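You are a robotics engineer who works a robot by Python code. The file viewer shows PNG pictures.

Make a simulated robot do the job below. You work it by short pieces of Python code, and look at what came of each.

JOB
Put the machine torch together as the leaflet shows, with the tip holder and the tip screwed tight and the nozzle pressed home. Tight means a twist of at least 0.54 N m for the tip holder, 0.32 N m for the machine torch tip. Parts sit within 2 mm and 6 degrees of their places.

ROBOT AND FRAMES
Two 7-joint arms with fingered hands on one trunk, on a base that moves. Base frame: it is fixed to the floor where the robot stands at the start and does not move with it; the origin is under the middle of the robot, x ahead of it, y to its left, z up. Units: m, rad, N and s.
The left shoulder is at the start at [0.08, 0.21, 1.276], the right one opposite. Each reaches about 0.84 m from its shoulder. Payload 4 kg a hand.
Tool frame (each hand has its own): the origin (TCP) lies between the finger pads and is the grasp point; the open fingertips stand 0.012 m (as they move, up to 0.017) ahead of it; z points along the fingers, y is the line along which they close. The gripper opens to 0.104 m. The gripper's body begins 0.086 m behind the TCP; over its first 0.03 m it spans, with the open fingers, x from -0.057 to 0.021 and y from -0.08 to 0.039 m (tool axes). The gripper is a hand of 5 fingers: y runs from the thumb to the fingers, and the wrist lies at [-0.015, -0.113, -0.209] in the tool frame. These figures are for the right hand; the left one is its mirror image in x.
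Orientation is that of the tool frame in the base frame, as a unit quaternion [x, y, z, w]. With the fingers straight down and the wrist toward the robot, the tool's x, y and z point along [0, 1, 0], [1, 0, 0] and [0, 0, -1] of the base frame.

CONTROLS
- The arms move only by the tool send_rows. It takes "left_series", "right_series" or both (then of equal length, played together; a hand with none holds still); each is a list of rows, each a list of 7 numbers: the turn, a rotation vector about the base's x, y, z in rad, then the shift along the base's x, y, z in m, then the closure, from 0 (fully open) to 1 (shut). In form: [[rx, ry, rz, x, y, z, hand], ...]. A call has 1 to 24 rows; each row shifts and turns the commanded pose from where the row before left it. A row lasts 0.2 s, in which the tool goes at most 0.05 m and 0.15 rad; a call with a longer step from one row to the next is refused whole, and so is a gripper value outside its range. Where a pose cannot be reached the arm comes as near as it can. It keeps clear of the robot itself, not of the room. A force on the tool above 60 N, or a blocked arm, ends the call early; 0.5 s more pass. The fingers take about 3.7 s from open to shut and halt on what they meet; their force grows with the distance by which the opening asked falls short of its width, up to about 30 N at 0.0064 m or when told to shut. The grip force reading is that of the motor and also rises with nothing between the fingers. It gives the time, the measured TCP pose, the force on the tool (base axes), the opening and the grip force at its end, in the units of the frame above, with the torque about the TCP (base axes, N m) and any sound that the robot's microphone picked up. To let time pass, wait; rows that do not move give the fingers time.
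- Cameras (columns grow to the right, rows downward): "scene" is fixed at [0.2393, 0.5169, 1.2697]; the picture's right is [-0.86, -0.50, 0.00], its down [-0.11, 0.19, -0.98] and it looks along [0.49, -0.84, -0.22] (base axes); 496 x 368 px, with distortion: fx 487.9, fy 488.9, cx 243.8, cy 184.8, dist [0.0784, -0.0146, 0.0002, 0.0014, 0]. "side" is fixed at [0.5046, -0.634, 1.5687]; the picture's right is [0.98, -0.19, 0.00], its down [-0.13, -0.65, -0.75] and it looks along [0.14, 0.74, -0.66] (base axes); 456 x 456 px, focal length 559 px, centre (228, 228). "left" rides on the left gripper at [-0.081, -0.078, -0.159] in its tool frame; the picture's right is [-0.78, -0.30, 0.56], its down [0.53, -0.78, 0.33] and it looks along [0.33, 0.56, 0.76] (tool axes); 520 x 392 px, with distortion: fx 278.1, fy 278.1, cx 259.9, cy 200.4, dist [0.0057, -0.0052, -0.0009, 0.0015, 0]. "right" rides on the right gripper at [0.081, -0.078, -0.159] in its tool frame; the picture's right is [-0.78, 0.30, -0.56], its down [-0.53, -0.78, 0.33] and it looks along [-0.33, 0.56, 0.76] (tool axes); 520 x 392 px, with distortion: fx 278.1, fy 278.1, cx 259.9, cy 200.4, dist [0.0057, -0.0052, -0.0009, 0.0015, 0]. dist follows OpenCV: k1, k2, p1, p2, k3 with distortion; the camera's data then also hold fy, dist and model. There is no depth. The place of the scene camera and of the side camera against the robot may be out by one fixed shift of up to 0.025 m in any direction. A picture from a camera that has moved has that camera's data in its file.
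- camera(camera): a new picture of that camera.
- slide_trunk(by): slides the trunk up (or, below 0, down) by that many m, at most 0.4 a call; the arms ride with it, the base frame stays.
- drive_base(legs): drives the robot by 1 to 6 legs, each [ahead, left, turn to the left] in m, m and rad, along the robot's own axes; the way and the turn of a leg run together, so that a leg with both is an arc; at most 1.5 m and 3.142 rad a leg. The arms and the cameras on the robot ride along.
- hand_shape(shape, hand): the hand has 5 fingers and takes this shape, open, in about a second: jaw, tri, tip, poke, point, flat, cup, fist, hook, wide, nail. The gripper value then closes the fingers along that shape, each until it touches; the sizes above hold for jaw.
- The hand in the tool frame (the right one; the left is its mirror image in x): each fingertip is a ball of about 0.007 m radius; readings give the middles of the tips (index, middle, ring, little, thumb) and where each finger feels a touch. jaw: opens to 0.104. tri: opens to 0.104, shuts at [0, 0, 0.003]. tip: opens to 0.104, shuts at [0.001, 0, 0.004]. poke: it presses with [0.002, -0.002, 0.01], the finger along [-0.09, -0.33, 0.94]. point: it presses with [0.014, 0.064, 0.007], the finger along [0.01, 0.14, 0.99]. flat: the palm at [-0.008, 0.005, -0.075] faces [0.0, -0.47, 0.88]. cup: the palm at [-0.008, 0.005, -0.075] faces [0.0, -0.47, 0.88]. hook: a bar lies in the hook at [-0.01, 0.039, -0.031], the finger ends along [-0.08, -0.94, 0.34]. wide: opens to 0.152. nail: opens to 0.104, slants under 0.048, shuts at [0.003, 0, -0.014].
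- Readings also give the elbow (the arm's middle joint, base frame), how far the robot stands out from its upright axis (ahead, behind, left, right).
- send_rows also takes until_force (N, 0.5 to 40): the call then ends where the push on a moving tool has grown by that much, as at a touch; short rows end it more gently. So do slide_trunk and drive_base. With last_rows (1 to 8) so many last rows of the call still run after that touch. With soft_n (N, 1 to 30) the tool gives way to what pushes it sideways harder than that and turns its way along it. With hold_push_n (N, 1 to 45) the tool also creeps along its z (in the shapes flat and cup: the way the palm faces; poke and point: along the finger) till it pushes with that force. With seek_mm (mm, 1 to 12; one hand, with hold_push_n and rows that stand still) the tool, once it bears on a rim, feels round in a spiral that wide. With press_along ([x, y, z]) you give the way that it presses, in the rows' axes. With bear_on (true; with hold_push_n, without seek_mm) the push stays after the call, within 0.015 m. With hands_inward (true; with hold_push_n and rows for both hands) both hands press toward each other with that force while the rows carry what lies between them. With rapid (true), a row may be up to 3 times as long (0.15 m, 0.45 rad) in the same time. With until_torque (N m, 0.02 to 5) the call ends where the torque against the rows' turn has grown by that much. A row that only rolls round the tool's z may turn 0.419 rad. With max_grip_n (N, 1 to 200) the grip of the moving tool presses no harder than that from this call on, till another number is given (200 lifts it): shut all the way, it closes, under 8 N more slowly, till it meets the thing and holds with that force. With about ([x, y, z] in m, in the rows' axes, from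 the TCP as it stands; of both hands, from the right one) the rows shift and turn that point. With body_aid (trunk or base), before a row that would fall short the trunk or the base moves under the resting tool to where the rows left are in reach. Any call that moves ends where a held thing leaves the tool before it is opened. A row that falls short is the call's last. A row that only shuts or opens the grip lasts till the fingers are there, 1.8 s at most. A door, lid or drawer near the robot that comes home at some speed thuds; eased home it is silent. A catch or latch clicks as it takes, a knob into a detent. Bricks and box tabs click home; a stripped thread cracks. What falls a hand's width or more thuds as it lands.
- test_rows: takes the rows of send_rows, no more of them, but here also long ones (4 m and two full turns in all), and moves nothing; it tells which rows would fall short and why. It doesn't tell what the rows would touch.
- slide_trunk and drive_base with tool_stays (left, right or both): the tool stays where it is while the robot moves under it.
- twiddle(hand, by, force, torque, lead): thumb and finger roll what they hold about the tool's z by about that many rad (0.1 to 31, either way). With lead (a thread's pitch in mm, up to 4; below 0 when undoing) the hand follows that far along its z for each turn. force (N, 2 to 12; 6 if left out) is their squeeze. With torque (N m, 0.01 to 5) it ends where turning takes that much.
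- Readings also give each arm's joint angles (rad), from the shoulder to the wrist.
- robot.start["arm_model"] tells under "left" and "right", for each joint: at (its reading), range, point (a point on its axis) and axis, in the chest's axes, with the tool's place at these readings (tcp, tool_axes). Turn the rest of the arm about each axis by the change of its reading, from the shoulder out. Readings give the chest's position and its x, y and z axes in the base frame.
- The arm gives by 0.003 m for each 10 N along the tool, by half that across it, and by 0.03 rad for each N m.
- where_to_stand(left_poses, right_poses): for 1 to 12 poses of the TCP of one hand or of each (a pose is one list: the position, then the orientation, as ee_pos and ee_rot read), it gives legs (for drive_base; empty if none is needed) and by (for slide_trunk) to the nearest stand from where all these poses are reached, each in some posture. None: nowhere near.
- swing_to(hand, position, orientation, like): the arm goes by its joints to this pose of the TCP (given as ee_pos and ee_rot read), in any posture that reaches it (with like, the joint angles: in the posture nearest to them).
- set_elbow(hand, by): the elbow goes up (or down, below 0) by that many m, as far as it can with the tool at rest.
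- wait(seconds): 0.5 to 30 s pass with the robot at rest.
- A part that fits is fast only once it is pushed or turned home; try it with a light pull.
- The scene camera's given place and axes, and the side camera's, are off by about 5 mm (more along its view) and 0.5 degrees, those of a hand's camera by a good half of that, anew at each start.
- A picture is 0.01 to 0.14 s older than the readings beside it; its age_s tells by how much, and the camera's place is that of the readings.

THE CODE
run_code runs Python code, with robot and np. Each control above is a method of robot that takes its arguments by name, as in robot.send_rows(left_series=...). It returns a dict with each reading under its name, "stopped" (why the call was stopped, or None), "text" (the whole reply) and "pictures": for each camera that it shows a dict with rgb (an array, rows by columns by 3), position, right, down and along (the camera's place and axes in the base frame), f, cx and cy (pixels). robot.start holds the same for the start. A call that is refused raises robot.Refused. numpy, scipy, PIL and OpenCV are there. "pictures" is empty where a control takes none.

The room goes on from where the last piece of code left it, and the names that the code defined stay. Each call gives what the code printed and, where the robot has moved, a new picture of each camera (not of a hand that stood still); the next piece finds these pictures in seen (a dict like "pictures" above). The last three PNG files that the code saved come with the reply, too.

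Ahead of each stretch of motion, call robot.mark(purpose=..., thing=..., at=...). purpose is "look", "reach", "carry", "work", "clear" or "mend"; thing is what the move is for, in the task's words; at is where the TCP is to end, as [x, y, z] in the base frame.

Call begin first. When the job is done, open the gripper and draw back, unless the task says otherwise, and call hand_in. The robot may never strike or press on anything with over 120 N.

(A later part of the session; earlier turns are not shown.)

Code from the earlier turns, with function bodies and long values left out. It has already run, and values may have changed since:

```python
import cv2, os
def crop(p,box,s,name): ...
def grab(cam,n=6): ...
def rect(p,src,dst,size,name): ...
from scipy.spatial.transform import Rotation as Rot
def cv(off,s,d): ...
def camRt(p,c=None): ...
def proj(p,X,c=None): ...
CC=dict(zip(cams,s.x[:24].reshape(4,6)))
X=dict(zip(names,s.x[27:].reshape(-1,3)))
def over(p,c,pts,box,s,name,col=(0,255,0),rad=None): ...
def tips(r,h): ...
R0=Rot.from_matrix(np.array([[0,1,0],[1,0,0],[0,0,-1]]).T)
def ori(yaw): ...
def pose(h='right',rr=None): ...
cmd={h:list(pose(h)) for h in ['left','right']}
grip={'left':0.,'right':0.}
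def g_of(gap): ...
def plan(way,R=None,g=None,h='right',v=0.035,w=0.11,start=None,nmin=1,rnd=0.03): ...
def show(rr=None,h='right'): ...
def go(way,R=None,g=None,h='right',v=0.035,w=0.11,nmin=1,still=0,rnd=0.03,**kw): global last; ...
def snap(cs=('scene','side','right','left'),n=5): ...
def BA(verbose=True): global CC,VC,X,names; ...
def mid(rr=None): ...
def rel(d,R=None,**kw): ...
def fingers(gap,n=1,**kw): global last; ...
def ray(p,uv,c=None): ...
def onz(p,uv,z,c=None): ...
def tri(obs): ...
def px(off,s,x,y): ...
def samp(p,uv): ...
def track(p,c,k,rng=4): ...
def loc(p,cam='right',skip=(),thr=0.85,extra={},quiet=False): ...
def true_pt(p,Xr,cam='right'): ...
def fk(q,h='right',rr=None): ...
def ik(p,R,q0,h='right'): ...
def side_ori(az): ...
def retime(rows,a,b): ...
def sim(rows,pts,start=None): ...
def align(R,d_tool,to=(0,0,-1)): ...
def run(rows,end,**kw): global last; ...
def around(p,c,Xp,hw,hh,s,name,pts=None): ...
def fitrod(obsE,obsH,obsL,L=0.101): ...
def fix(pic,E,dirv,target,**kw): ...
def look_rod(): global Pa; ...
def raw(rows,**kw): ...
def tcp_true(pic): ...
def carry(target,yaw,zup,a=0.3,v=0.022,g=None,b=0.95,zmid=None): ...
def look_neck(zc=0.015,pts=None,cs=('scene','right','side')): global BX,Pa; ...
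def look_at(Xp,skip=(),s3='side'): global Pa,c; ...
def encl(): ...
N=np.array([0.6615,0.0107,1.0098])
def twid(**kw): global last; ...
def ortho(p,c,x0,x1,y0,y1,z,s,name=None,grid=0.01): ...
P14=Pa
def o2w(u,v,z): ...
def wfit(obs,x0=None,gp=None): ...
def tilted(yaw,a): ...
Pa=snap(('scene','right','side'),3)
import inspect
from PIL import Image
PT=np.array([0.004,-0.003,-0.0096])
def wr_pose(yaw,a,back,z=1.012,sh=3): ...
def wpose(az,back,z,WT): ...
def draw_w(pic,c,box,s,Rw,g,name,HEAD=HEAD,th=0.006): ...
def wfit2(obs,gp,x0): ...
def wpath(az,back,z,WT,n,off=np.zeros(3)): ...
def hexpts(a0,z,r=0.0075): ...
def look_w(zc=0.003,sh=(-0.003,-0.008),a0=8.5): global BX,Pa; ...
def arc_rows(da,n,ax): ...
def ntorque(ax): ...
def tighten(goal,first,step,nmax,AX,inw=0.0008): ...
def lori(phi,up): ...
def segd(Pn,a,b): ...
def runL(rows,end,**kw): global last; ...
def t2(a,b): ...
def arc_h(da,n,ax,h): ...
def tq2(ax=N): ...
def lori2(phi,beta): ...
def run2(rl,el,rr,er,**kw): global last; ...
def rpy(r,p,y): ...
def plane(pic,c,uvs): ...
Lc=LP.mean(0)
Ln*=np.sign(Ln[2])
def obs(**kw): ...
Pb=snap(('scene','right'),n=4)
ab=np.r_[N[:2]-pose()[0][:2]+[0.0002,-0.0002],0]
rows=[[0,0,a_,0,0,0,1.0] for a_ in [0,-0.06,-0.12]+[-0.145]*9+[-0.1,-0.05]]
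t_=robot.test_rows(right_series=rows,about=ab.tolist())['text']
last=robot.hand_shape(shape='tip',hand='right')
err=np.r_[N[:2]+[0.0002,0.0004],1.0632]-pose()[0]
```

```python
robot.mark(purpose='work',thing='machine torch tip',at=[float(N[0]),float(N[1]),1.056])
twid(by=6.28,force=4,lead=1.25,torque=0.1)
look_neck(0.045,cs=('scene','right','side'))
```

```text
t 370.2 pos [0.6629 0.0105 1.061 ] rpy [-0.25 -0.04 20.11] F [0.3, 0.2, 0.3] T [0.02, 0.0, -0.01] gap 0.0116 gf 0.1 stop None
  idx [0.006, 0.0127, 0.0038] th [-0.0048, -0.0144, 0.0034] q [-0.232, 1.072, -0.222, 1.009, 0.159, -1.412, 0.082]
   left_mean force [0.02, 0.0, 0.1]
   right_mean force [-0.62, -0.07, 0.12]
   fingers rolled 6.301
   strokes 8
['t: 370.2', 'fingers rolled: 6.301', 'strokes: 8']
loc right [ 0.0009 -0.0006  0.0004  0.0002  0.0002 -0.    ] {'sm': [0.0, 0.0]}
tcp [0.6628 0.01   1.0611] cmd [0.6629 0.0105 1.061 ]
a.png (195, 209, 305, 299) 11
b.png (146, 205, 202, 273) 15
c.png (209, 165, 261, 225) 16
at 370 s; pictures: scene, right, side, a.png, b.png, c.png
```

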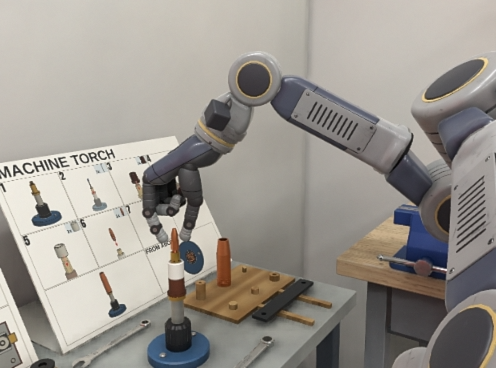

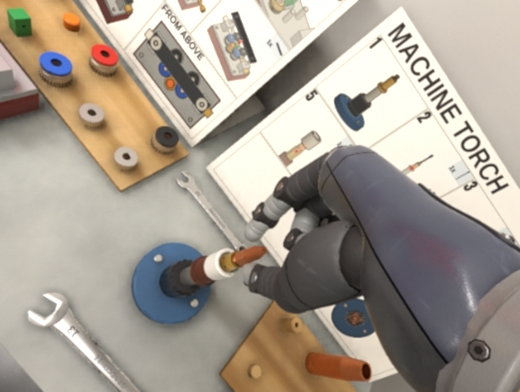

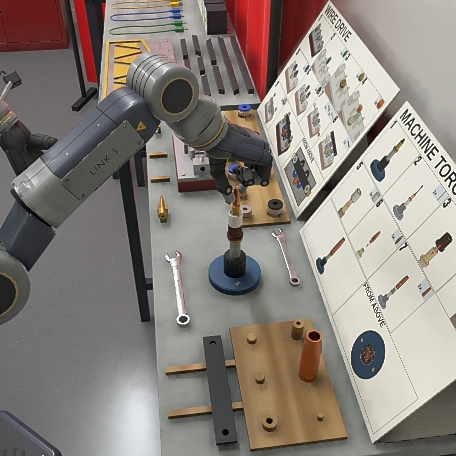

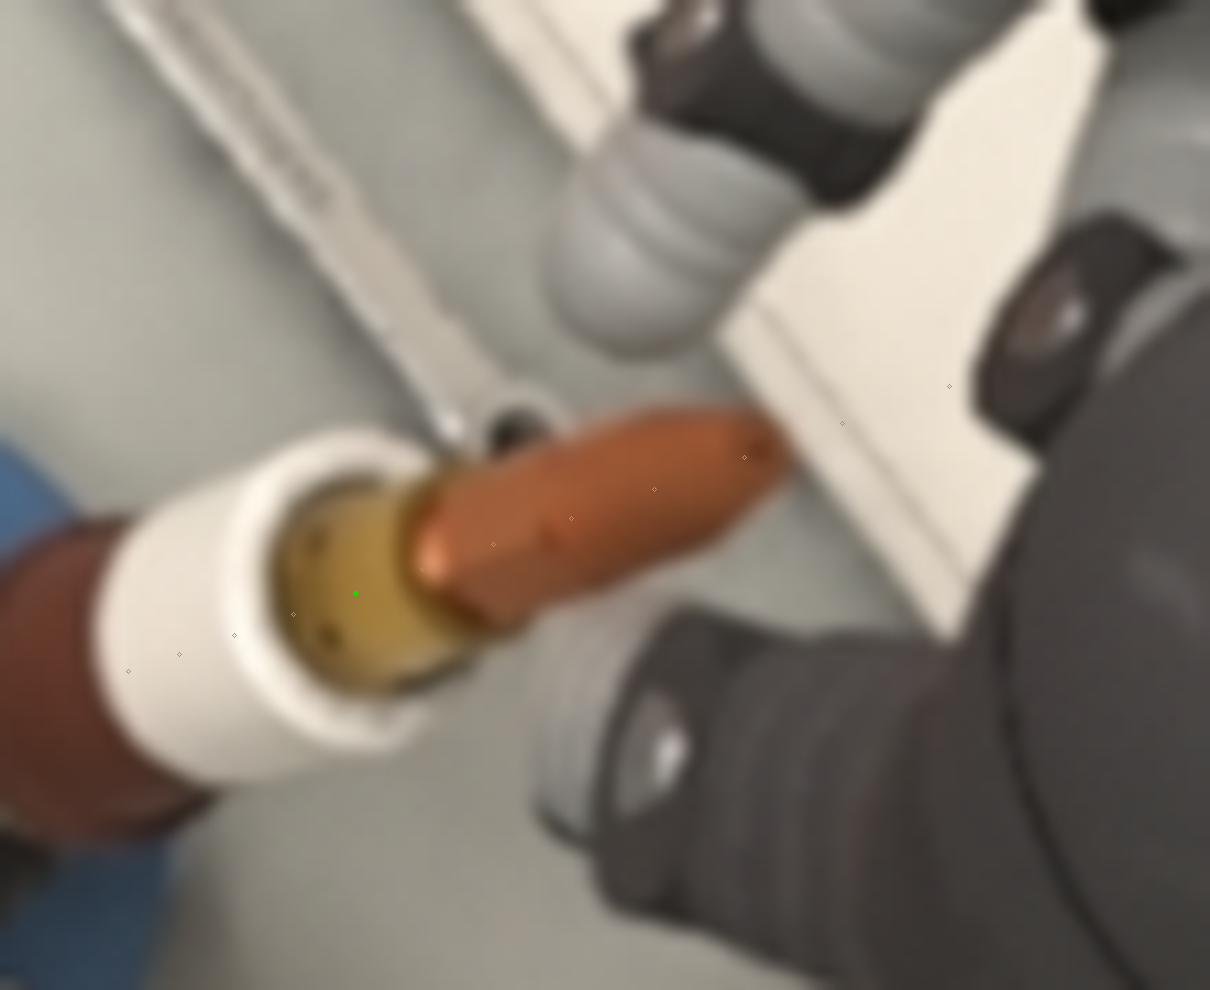

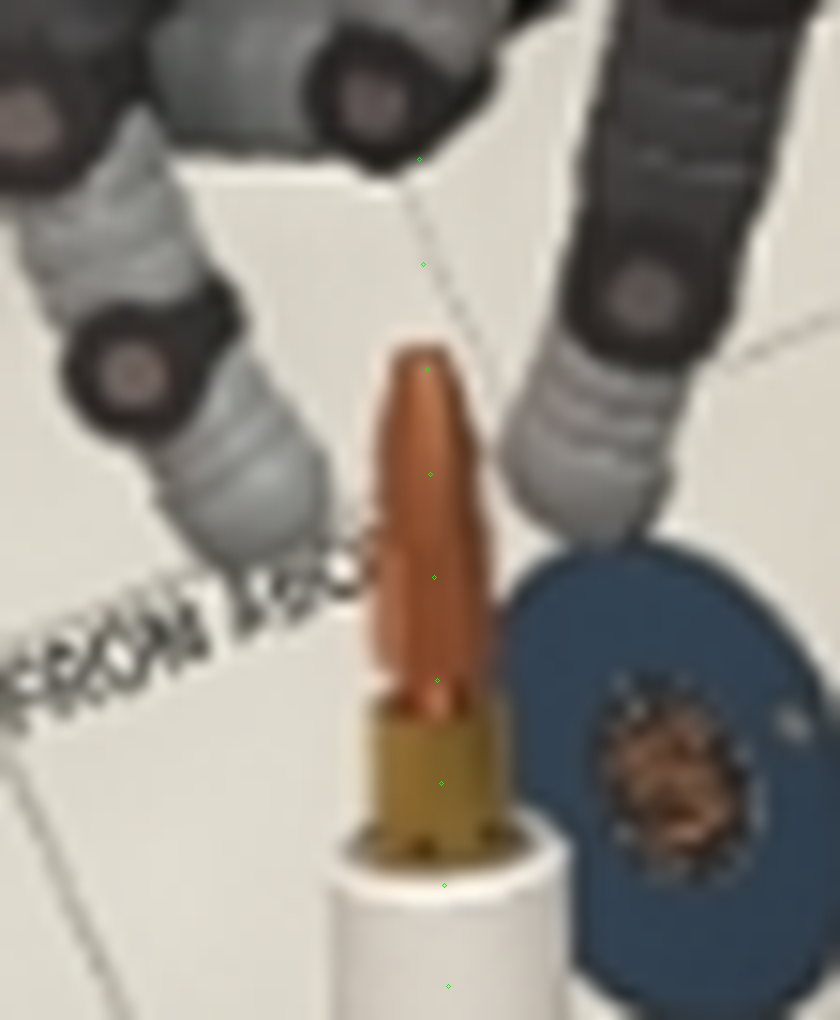

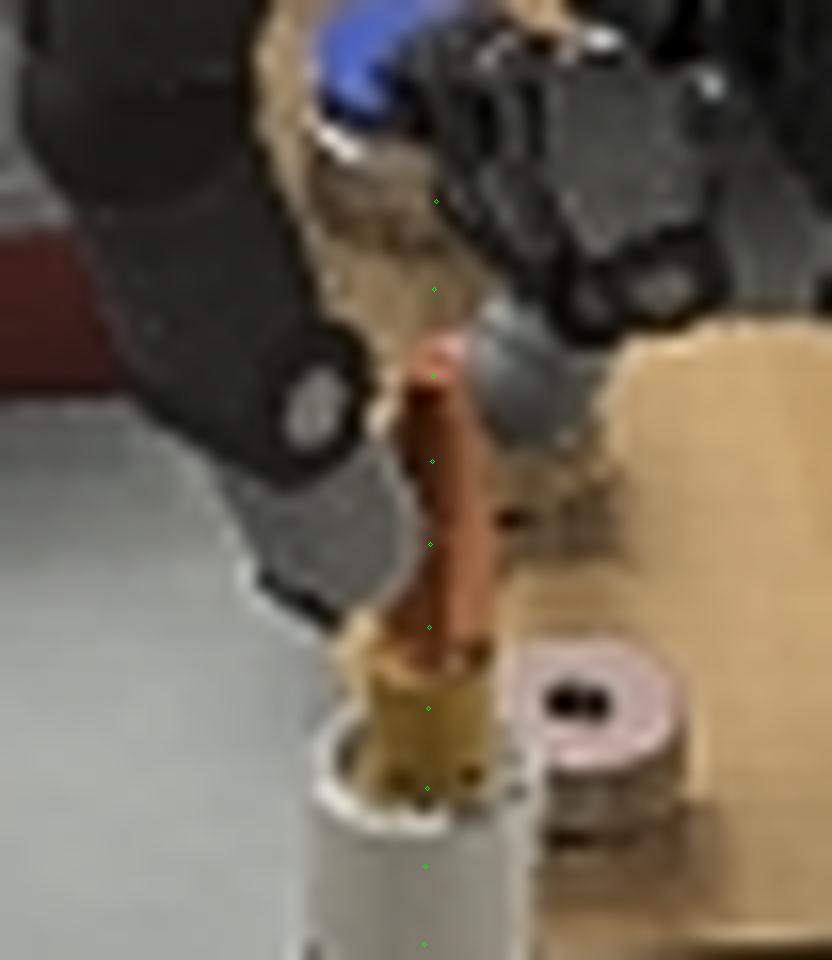

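```python
twid(by=16,force=4,lead=2.4,torque=0.08)
look_neck(0.04,cs=('scene','right','left'))
```

```text
t 449.1 pos [0.6582 0.0175 1.055 ] rpy [ 0.51 -0.01 40.2 ] F [1.0, -0.8, -0.2] T [0.0, 0.0, 0.02] gap 0.0261 gf 0.1 stop it turns too hard, or the strokes slip, at about 0.06 N m
  idx [-0.0006, 0.0214, 0.0042] th [0.0001, -0.0219, 0.0032] q [-0.197, 1.093, -0.18, 0.932, 0.389, -1.398, -0.311]
   fingers rolled 14.382
   strokes 18
['t: 449.1', 'fingers rolled: 14.382', 'strokes: 18', 'stopped: it turns too hard, or the strokes slip, at about 0.06 N m']
loc right [ 0.0009 -0.0015  0.0007  0.0004  0.0003 -0.    ] {'sm': [0.0, 0.0]}
tcp [0.6586 0.0168 1.0553] cmd [0.6582 0.0175 1.055 ]
a.png (205, 214, 315, 304) 11
b.png (146, 209, 202, 277) 15
c.png (329, 362, 381, 422) 16
at 449 s; pictures: scene, right, side, a.png, b.png, c.png
```

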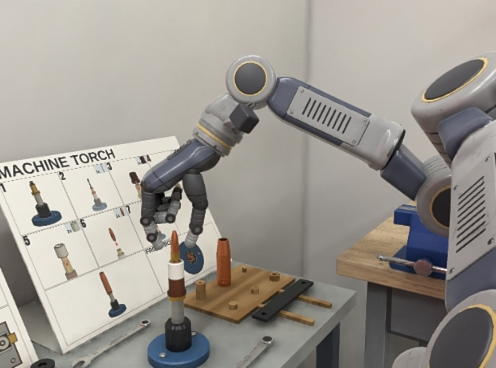

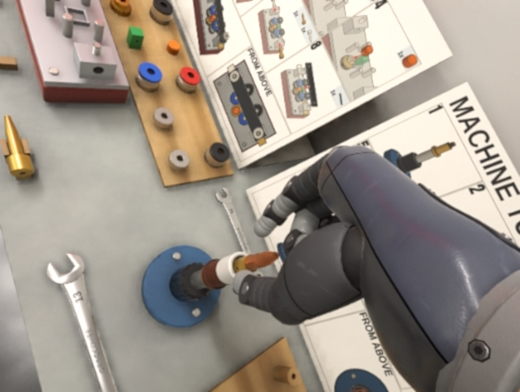

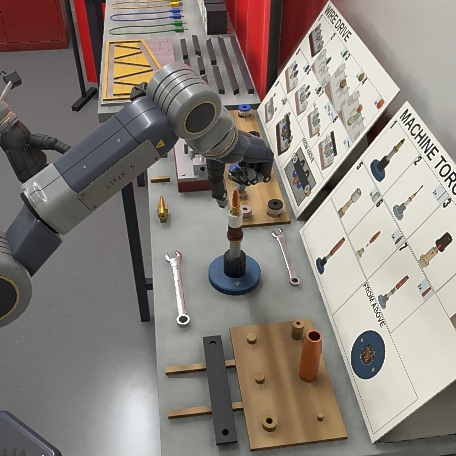

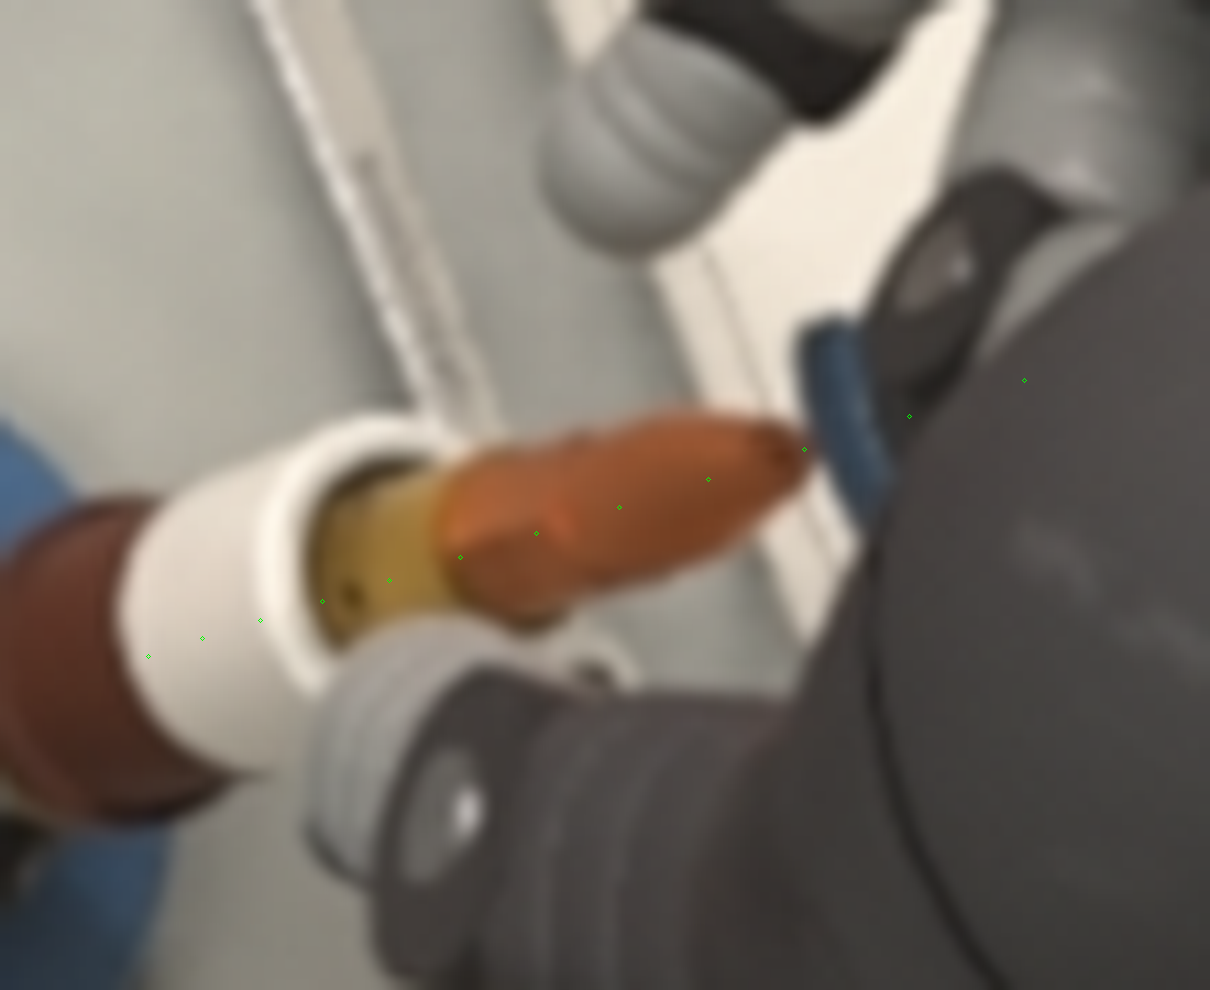

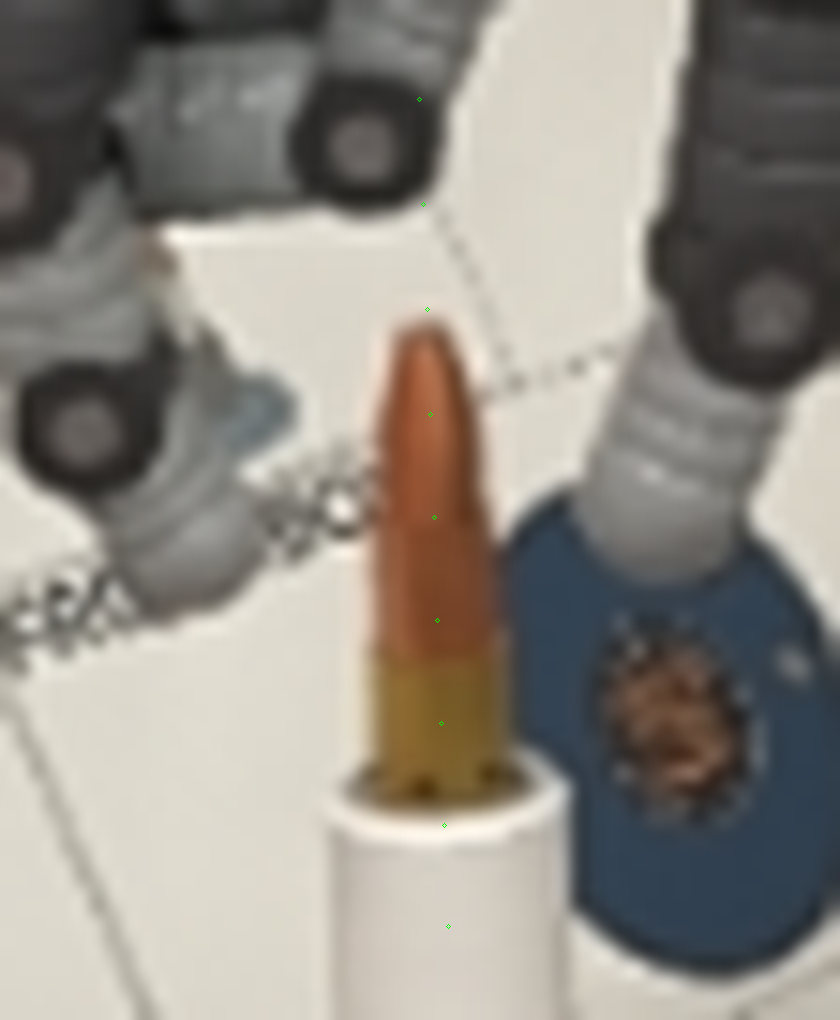

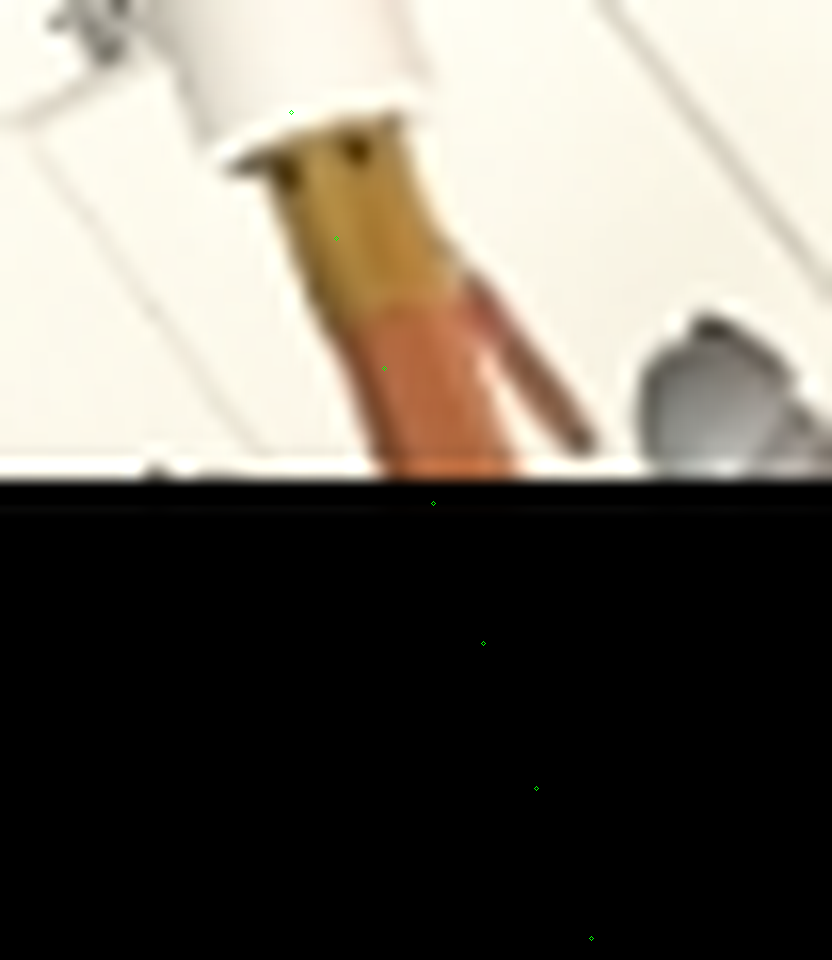

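```python
Ptip=Pa
pic=Pa['right']; c=pic['c']
ortho(pic,c,0.735,0.79,-0.045,0.125,0.8848,7000,'a.png')
ortho(P9_:=Pb['right'],Pb['right']['c'],0.735,0.79,-0.045,0.125,0.8848,7000) if False else None
Ps=grab('side',8); ortho(Ps,CC['side'],0.735,0.79,-0.045,0.125,0.8848,7000,'b.png')
box=(235,243,285,283); s=22
im=np.array(Image.fromarray(grab('right',10)['rgb']).crop(box).resize((50*s,40*s),Image.LANCZOS)).astype(float); im=np.clip((im-40)*1.9,0,255).astype(np.uint8)
for z in (1.0375,1.0497):
    q=(proj(pic,hexpts(54,z,0.00577),c)+.5-box[:2])*s
    for a in q: cv2.circle(im,(int(a[0]),int(a[1])),3,(0,255,255),1)
Image.fromarray(im).save('c.png')
```

```text
at 449 s; pictures: a.png, b.png, c.png
```

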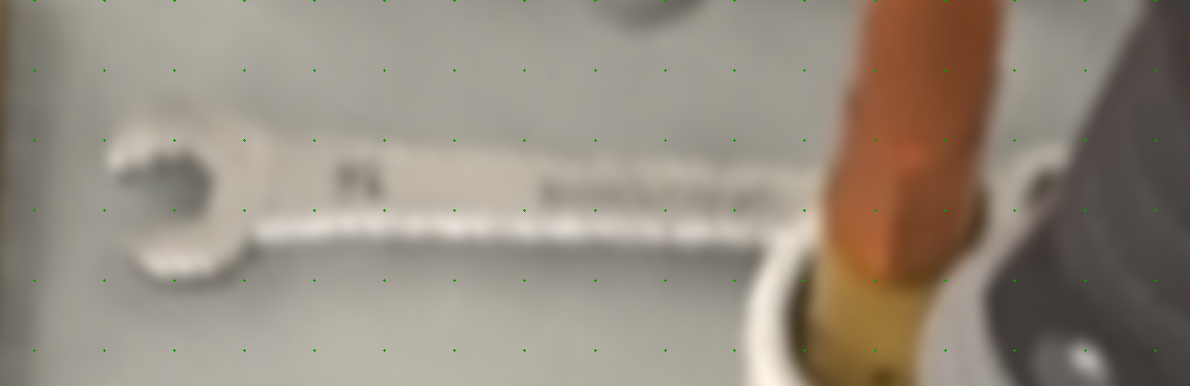

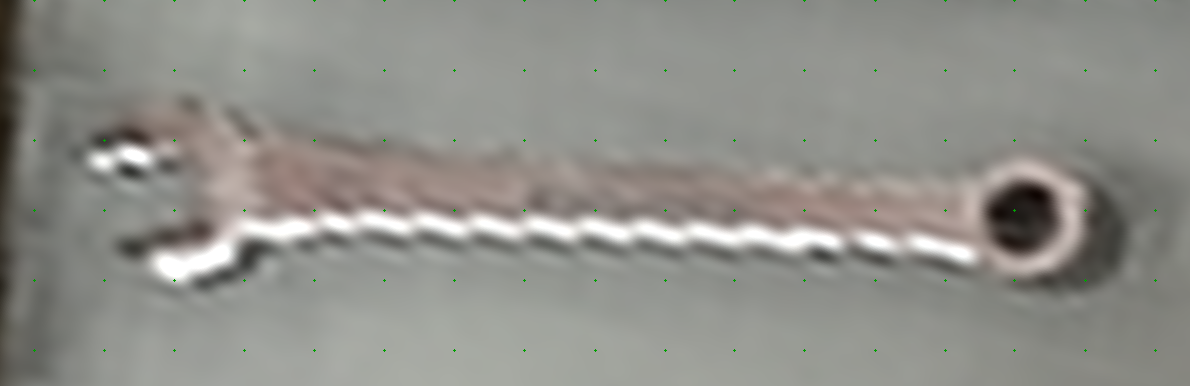

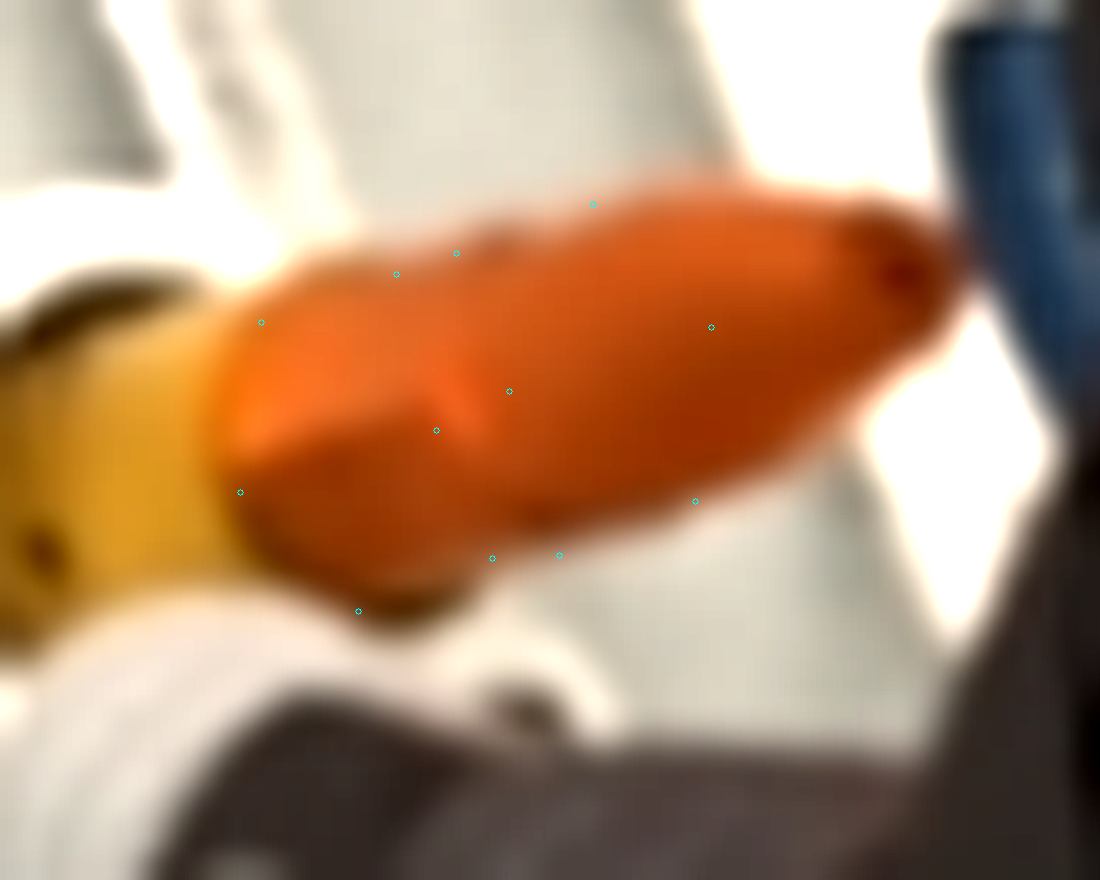

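```python
G10=np.array([0.7613,0.0375,0.8805]); PN=np.array([0.003,-0.001,-0.0145])
def pick_pose(lam,yaw,tilt=0,h=0.008):
    R=rpy(-lam,tilt,yaw); return G10+[0,0,h]-R.apply(PN),R
HB=np.array([[-0.015,-0.113,-0.209,0.052],[-0.015,-0.072,-0.153,0.037],[-0.035,-0.055,-0.116,0.026],[-0.04,-0.02,-0.095,0.02],[0.005,-0.05,-0.1,0.022],[0.003,-0.045,-0.02,0.012],[0.085,-0.085,-0.168,0.026],[0.003,0.031,-0.027,0.009],[0.003,0.044,-0.05,0.0105],[0.0,0.03,-0.09,0.014],[-0.01,0.033,-0.045,0.01]])
def clear(p,R):
    Pn=p+R.apply(HB[:,:3]); return (segd(Pn,np.r_[N[:2],0.88],np.r_[N[:2],1.06])-HB[:,3]-0.011),((Pn-Lc)@Ln-HB[:,3])
for lam,yaw in ((15,-3.4),(20,-3.4),(15,-10),(18,-8),(12,-14)):
    a,b=clear(*pick_pose(lam,yaw)); print(lam,yaw,'torch',a[:7].round(3),'leaflet',b[6:].round(3))
def PP(p,R): return list(map(float,np.r_[p,R.as_quat()]))
def app(shank,lam=17):
    R=rpy(-lam,20,shank-90); uu=np.array([np.cos(np.radians(shank)),np.sin(np.radians(shank)),0])
    return (np.r_[N[:2],1.044]-uu*0.0625-R.apply(PT),R),(np.r_[N[:2],1.044]-uu*0.124,lori(shank-90,-1))
rp=[PP(*pick_pose(18,-8)),PP(*app(31)[0]),PP(*app(5)[0]),PP([0.724,-0.2075,0.945],ori(10)),PP(np.r_[N[:2],1.14],ori(10))]
lp=[PP(*app(31)[1]),PP(*app(5)[1])]
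print(robot.where_to_stand(right_poses=rp,left_poses=lp)['text'])
def fake(dx,dy,th,dz=0):
    Rz=Rot.from_euler('z',th,degrees=True); return {'chest position':Rz.apply([0.003,0,1.2773+dz])+[dx,dy,0],'chest axes':Rz.as_matrix().T}
real=last
for b in ((0.09,0.08,0),(0.12,0.0,0),(0.05,0.0,20),(0,0,30),(0.04,0.15,0)):
    last=fake(*b); print(b)
    for h,ps,q in (('right',rp,np.array(real['right_joint angles'])),('left',lp,np.array(real['left_joint angles']))):
        for P_ in ps:
            q,e=ik(np.array(P_[:3]),Rot.from_quat(P_[3:]),q,h); print('  ',h,q.round(2),round(e,3),fk(q,h)[2][3].round(2))
last=real
```

```text
15 -3.4 torch [0.007 0.01  0.012 0.049 0.042 0.041 0.115] leaflet [0.143 0.002 0.    0.029 0.01 ]
20 -3.4 torch [0.022 0.021 0.017 0.05  0.047 0.041 0.126] leaflet [ 0.137  0.002 -0.     0.028  0.01 ]
15 -10 torch [0.019 0.018 0.015 0.047 0.048 0.044 0.126] leaflet [ 0.131  0.002 -0.     0.027  0.01 ]
18 -8 torch [0.024 0.022 0.017 0.049 0.05  0.043 0.129] leaflet [ 0.131  0.002 -0.001  0.027  0.01 ]
12 -14 torch [0.016 0.016 0.013 0.045 0.048 0.046 0.125] leaflet [ 0.127  0.002 -0.     0.027  0.011]
legs: [[0.225, 0.15, 0.0]]
by: 0.1
(0.09, 0.08, 0)
   right [-0.31  0.99 -0.49  0.51 -0.27 -1.15  0.76] 0.001 [ 0.4  -0.06  1.1 ]
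   right [-0.71  1.09  0.72  1.15 -1.13 -2.01  0.68] 0.001 [0.36 0.05 1.13]
   right [-0.81  1.25  1.03  1.06 -1.39 -2.01  1.12] 0.0 [0.35 0.09 1.17]
   right [-0.25  0.91  0.99  1.18 -0.26 -1.31 -0.84] 0.001 [ 0.39 -0.05  1.09]
   right [-0.75  1.14  0.72  1.54 -0.63 -1.72 -0.38] 0.0 [0.36 0.06 1.14]
   left [-1.34  1.72  2.19  1.81 -0.51 -1.12  1.09] 0.0 [0.22 0.   1.33]
   left [-1.03  1.61  2.06  1.7  -0.81 -1.68  0.83] 0.0 [0.31 0.03 1.3 ]
(0.12, 0.0, 0)
   right [-0.49  1.07 -0.55  0.36 -0.23 -1.19  0.92] 0.001 [ 0.43 -0.1   1.12]
   right [-0.92  1.15  0.84  1.12 -1.24 -2.01  0.83] 0.001 [0.35 0.01 1.14]
   right [-0.98  1.31  1.14  1.02 -1.46 -2.01  1.3 ] 0.0 [0.34 0.04 1.19]
   right [-0.52  0.8   1.    1.39 -0.27 -1.33 -0.68] 0.001 [ 0.37 -0.09  1.06]
   right [-0.94  1.12  0.67  1.53 -0.72 -1.7  -0.19] 0.0 [0.35 0.01 1.13]
   left [-1.26  1.67  2.18  2.04 -0.48 -1.41  0.95] 0.0 [ 0.27 -0.08  1.32]
   left [-0.92  1.49  1.99  1.86 -0.81 -1.94  0.67] 0.0 [ 0.37 -0.04  1.26]
(0.05, 0.0, 20)
   right [-0.05  0.96 -0.44  0.55 -0.32 -1.23  0.82] 0.0 [ 0.42 -0.09  1.09]
   right [-0.52  1.1   0.82  1.21 -1.23 -2.01  0.72] 0.001 [0.36 0.04 1.13]
   right [-0.59  1.27  1.11  1.11 -1.46 -2.01  1.18] 0.0 [0.35 0.07 1.18]
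   right [-0.07  0.83  1.02  1.35 -0.26 -1.34 -0.78] 0.001 [ 0.39 -0.07  1.07]
   right [-0.53  1.11  0.71  1.59 -0.69 -1.73 -0.3 ] 0.0 [0.35 0.04 1.13]
   left [-1.3   1.61  2.07  1.49 -0.67 -1.26  1.19] 0.0 [ 0.21 -0.03  1.3 ]
   left [-0.97  1.52  1.96  1.22 -0.88 -1.71  0.96] 0.0 [0.29 0.04 1.27]
(0, 0, 30)
   right [ 0.17  0.99 -0.43  0.49 -0.32 -1.15  0.77] 0.001 [ 0.4  -0.07  1.1 ]
   right [-0.21  1.1   0.74  1.15 -1.15 -2.01  0.7 ] 0.001 [0.36 0.04 1.13]
   right [-0.31  1.26  1.05  1.05 -1.41 -2.01  1.14] 0.0 [0.35 0.08 1.18]
   right [ 0.23  0.9   0.99  1.22 -0.26 -1.31 -0.82] 0.001 [ 0.39 -0.06  1.08]
   right [-0.26  1.14  0.71  1.54 -0.65 -1.72 -0.35] 0.0 [0.35 0.06 1.14]
   left [-1.24  1.53  2.    1.06 -0.75 -1.17  1.37] 0.0 [0.18 0.01 1.27]
   left [-0.87  1.45  1.91  0.66 -0.88 -1.56  1.21] 0.0 [0.24 0.1  1.25]
(0.04, 0.15, 0)
   right [-0.22  1.13 -0.54  0.22 -0.16 -0.93  0.67] 0.001 [ 0.38 -0.01  1.14]
   right [-0.36  1.09  0.41  0.97 -0.83 -2.01  0.69] 0.001 [0.36 0.04 1.12]
   right [-0.52  1.24  0.83  0.87 -1.2  -2.01  1.08] 0.0 [0.36 0.09 1.17]
   right [ 0.05  1.08  0.9   0.76 -0.28 -1.17 -0.88] 0.001 [ 0.38 -0.06  1.13]
   right [-0.52  1.2   0.72  1.37 -0.53 -1.67 -0.48] 0.0 [0.35 0.09 1.16]
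   left [-1.28  1.69  2.16  1.48 -0.62 -0.92  1.29] 0.0 [0.19 0.07 1.32]
   left [-1.01  1.62  2.09  1.41 -0.83 -1.46  1.03] 0.0 [0.26 0.1  1.3 ]
at 449 s; pictures: scene, side
```

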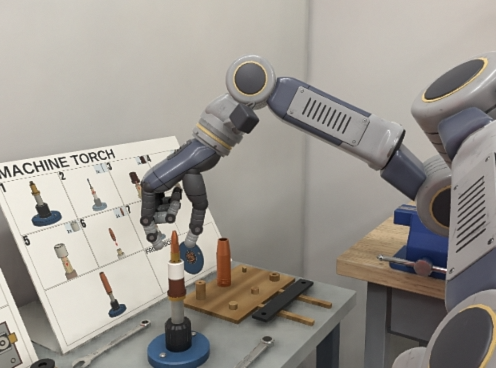

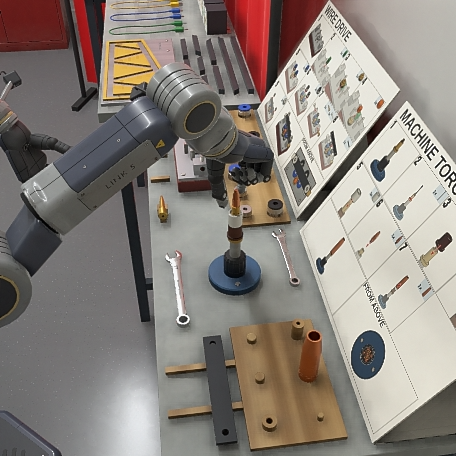

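```python
r_=P14['r']; p_,R_=pose('right',r_); print(P14.keys(),(R_*R0.inv()).as_euler('xyz',degrees=True))
Pn=p_+R_.apply(HB[:,:3])
def draw_hb(pic,c,box,s,name,Pn):
    im=np.array(Image.fromarray(pic['rgb']).crop(box).resize(((box[2]-box[0])*s,(box[3]-box[1])*s),Image.LANCZOS)); Rc,t=camRt(pic,c)
    for x,rad in zip(Pn,HB[:,3]):
        q=(proj(pic,x,c)[0]+.5-box[:2])*s; cv2.circle(im,(int(q[0]),int(q[1])),int(rad*pic['f']/((x-t)@Rc[2])*s),(0,255,0),1)
    Image.fromarray(im).save(name)
draw_hb(P14['side'],CC['side'],(40,160,230,310),6,'a.png',Pn)
draw_hb(P14['scene'],CC['scene'],(190,175,370,368),5,'b.png',Pn)
```

```text
dict_keys(['scene', 'side', 'right', 'left', 'r']) [ 0.      0.     -3.4027]
at 449 s; pictures: a.png, b.png
```

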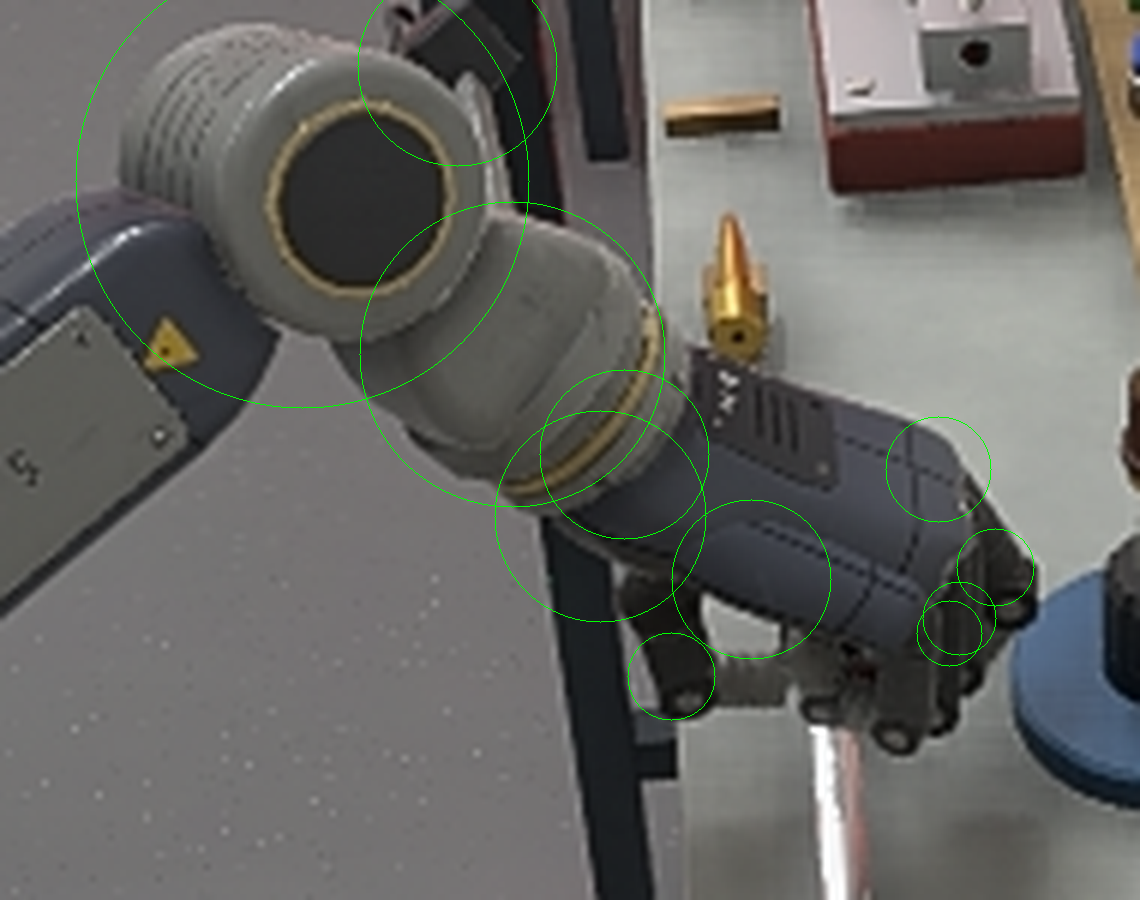

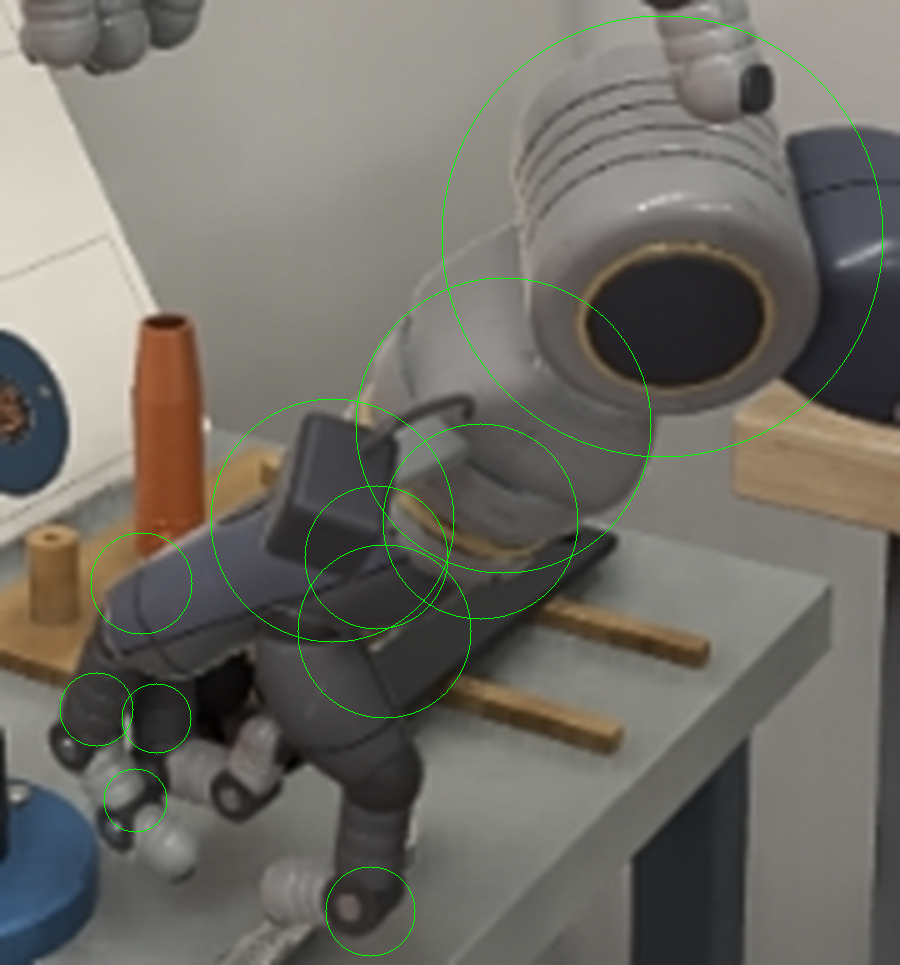

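```python
pip,e=tri([(P14['scene'],px((190,175),5,82,735),CC['scene']),(P14['side'],px((40,160),6,1008,592),CC['side'])]); print(R_.inv().apply(pip-p_),e)
def on_toolx(pic,c,uv,x):
    t,d=ray(pic,np.array([uv]),c); t=R_.inv().apply(t-p_); d=R_.inv().apply(d[0]); return t+d*(x-t[0])/d[0]
for nm,uv,x in (('pip face',(66,742),0.0115),('dip face',(113,826),0.0105),('tip',(176,858),0.0034),('thumb ip',(349,907),0.013),('thumb tip',(291,889),0.0037)): print(nm,on_toolx(P14['scene'],CC['scene'],px((190,175),5,*uv),x))
HB[7]=[0.003,0.0285,-0.025,0.0075]; HB[8]=[0.003,0.0435,-0.043,0.0085]
for tilt in (0,-4,-7):
    a,b=clear(*pick_pose(18,-8,tilt)); print(tilt,'torch',a[:7].round(3),'leaflet',b[6:].round(4))
```

```text
[ 0.0034  0.0482 -0.041 ] [ 0.52  0.27  0.53 -0.43]
pip face [ 0.0115  0.0483 -0.043 ]
dip face [ 0.0105  0.0332 -0.0222]
tip [ 0.0034  0.0171 -0.0144]
thumb ip [ 0.013  -0.0446 -0.0263]
thumb tip [ 0.0037 -0.0207 -0.0183]
0 torch [0.024 0.022 0.017 0.049 0.05  0.043 0.129] leaflet [ 0.1307  0.0044 -0.0014  0.0268  0.01  ]
-4 torch [0.026 0.02  0.012 0.043 0.047 0.043 0.129] leaflet [0.1347 0.0061 0.0019 0.0323 0.0132]
-7 torch [0.029 0.019 0.009 0.039 0.045 0.043 0.129] leaflet [0.1372 0.0074 0.0044 0.0363 0.0156]
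at 449 s; pictures: none, as the robot has not moved
```

```python
G10=np.array([0.7611,0.0345,0.8805])
pk,Rk=pick_pose(20,-9,-6); print(pk,clear(pk,Rk))
last=fake(0.085,0.055,6); q,e=ik(pk,Rk,np.array(real['right_joint angles'])); print(q,e,fk(q)[2][[3,5]]); last=real
assert e<0.005 and q[3]>0.45
p=cmd['right'][0]
robot.mark(purpose='clear',thing='machine torch tip',at=(p+[0,0,0.04]).tolist())
rel([0,0,0.04],v=0.014)
robot.mark(purpose='reach',thing='10 mm wrench',at=pk.tolist())
last=robot.drive_base(legs=[[0.088,0.05,0.105]]); show(); print(last['robot x, y, heading'],last['stopped'])
cmd['right']=list(pose()); cmd['left']=list(pose('left'))
Pb=snap(('scene','right','side'),n=4); c=loc(Pb['right'],skip=('ins','hold','dif','tip','w13')); print(tcp_true(Pb['right'])-pose()[0])
over(Pb['right'],CC['right'],[X[k] for k in ('sm','sp','w8','cpp','stand')]+[np.r_[N[:2],1.068]],(0,0,520,392),2,'a.png')
```

```text
[0.7622 0.0265 0.8761] (array([0.033 , 0.0222, 0.0113, 0.0403, 0.0466, 0.0419, 0.1316, 0.1117, 0.1251, 0.1083, 0.1095]), array([0.1776, 0.1303, 0.1138, 0.0821, 0.0942, 0.0588, 0.1315, 0.0069, 0.0032, 0.034 , 0.0149]))
[-0.2353  0.8967 -0.5047  0.6271 -0.4094 -1.2092  0.8808] 0.0005427798401027396 [[ 0.4005 -0.0788  1.0774]
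 [ 0.6388  0.1041  1.0649]]
t 450.4 pos [0.6584 0.0156 1.0954] rpy [ 0.52  0.24 40.05] F [0.0, 0.4, -0.7] T [0.01, -0.01, 0.0] gap 0.0182 gf 0.1 stop None
  idx [0.0015, 0.0127, 0.0025] th [0.0008, -0.0138, 0.0013] q [-0.199, 1.171, -0.175, 0.932, 0.393, -1.473, -0.291]
   right joints allow a turn about the tool's z of [1.222, -0.698]
t 452.1 pos [0.7366 0.1441 1.0968] rpy [ 0.32  0.13 46.21] F [-0.3, 0.9, -0.5] T [0.01, -0.01, -0.02] gap 0.0199 gf 0.1 stop None
  idx [0.0009, 0.0164, 0.0039] th [0.0006, -0.0175, 0.0035] q [-0.199, 1.171, -0.176, 0.935, 0.391, -1.475, -0.291]
[0.0827, 0.0545, 0.104] None
no marks
Traceback (most recent call last):
  File "code126", line 11, in <module>
    Pb=snap(('scene','right','side'),n=4); c=loc(Pb['right'],skip=('ins','hold','dif','tip','w13')); print(tcp_true(Pb['right'])-pose()[0])
                                                                                                           ~~~~~~~~^^^^^^^^^^^^^
  File "code34", line 2, in tcp_true
    def tcp_true(pic): return true_pt(pic,pose()[0])
                              ~~~~~~~^^^^^^^^^^^^^^^
  File "code11", line 41, in true_pt
    R1,t1=camRt(p,CC[cam]); R2,t2=camRt(p,p['c']); return (np.array(Xr)-t1)@R1.T@R2+t2
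                                          ~^^^^^
KeyError: 'c'
at 452 s; pictures: scene, right, left, side
```

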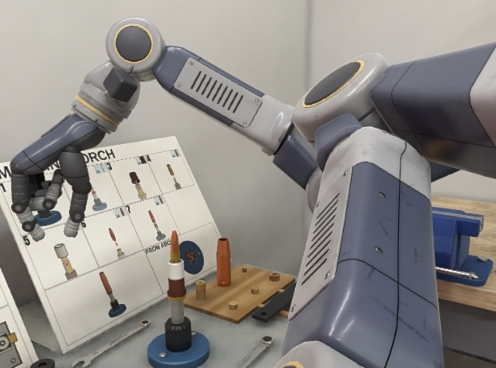

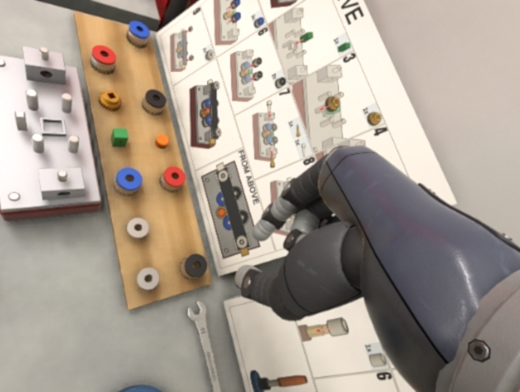

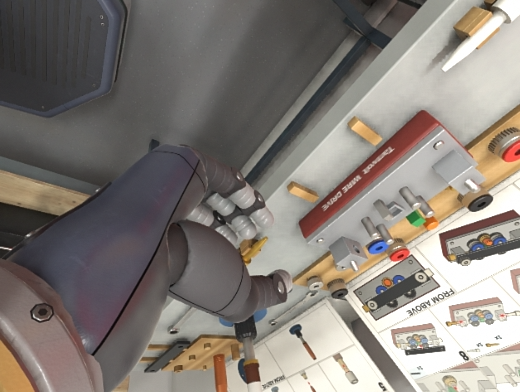

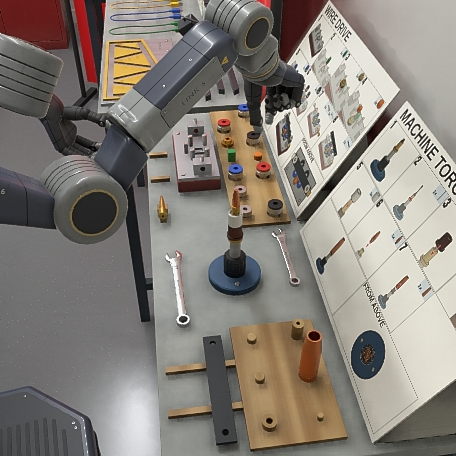

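```python
ortho(Pb['right'],CC['right'],0.735,0.79,0.02,0.125,0.8848,9000,'a.png')
hv=pk+[-0.002,0.002,0.03]
rows,end=plan([[0.745,0.075,0.99],hv+[-0.004,0.01,0.03],hv],Rk,g=g_of(0.017),v=0.02,w=0.09); rows=retime(rows,0,0.75)
p_,R_=cmd['right']; q=np.array(last['right_joint angles'])
for r_ in rows:
    R_=Rot.from_rotvec(r_[:3])*R_; p_=p_+r_[3:6]; a,b=clear(p_,R_); q,e=ik(p_,R_,q); J_=fk(q)[2]
    fa=segd(np.linspace(J_[3],J_[5],20),np.r_[N[:2],0.88],np.r_[N[:2],1.068]).min()
    print(p_,'torch %.3f leaflet %.3f forearm %.3f'%(a.min(),b.min(),fa),'cam',(p_+R_.apply(HB[6,:3])).round(3),np.linalg.norm(r_[:3]).round(3))
print(robot.test_rows(right_series=rows)['text'],hv+Rk.apply(last['right_fingertips'][0]))
```

```text
[0.7371 0.1402 1.0908] torch 0.097 leaflet 0.147 forearm 0.186 cam [0.616 0.146 1.258] 0.054
[0.7377 0.1349 1.0825] torch 0.091 leaflet 0.142 forearm 0.183 cam [0.615 0.152 1.248] 0.072
[0.7385 0.1282 1.0722] torch 0.085 leaflet 0.135 forearm 0.180 cam [0.615 0.16  1.234] 0.086
[0.7395 0.1205 1.0603] torch 0.078 leaflet 0.126 forearm 0.175 cam [0.616 0.168 1.219] 0.097
[0.7405 0.1119 1.047 ] torch 0.072 leaflet 0.116 forearm 0.170 cam [0.619 0.176 1.201] 0.105
[0.7416 0.1026 1.0327] torch 0.068 leaflet 0.106 forearm 0.165 cam [0.624 0.184 1.182] 0.108
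[0.7428 0.093  1.0178] torch 0.064 leaflet 0.096 forearm 0.159 cam [0.631 0.191 1.161] 0.108
[0.7442 0.0831 1.0025] torch 0.053 leaflet 0.086 forearm 0.152 cam [0.639 0.196 1.14 ] 0.105
[0.7462 0.0731 0.9874] torch 0.041 leaflet 0.076 forearm 0.144 cam [0.649 0.199 1.119] 0.097
[0.7487 0.0633 0.9727] torch 0.032 leaflet 0.065 forearm 0.136 cam [0.66 0.2  1.1 ] 0.086
[0.7515 0.0539 0.9588] torch 0.025 leaflet 0.055 forearm 0.128 cam [0.67  0.199 1.081] 0.072
[0.7541 0.0455 0.9456] torch 0.022 leaflet 0.046 forearm 0.121 cam [0.679 0.196 1.065] 0.054
[0.7563 0.0387 0.9333] torch 0.017 leaflet 0.038 forearm 0.111 cam [0.681 0.19  1.052] 0.0
[0.758  0.0338 0.9221] torch 0.014 leaflet 0.030 forearm 0.103 cam [0.683 0.185 1.041] 0.0
[0.7593 0.0307 0.9128] torch 0.012 leaflet 0.024 forearm 0.098 cam [0.684 0.182 1.032] 0.0
[0.7602 0.0285 0.9061] torch 0.011 leaflet 0.020 forearm 0.094 cam [0.685 0.179 1.025] 0.0
every row is in reach
right fingertips at the last pose, as now bent (base frame): [[0.776, 0.023, 0.903], [0.752, 0.038, 0.952], [0.745, 0.025, 0.965], [0.742, 0.016, 0.975], [0.742, 0.029, 0.9]] [0.7766 0.0254 0.9038]
at 452 s; pictures: scene, side, a.png
```

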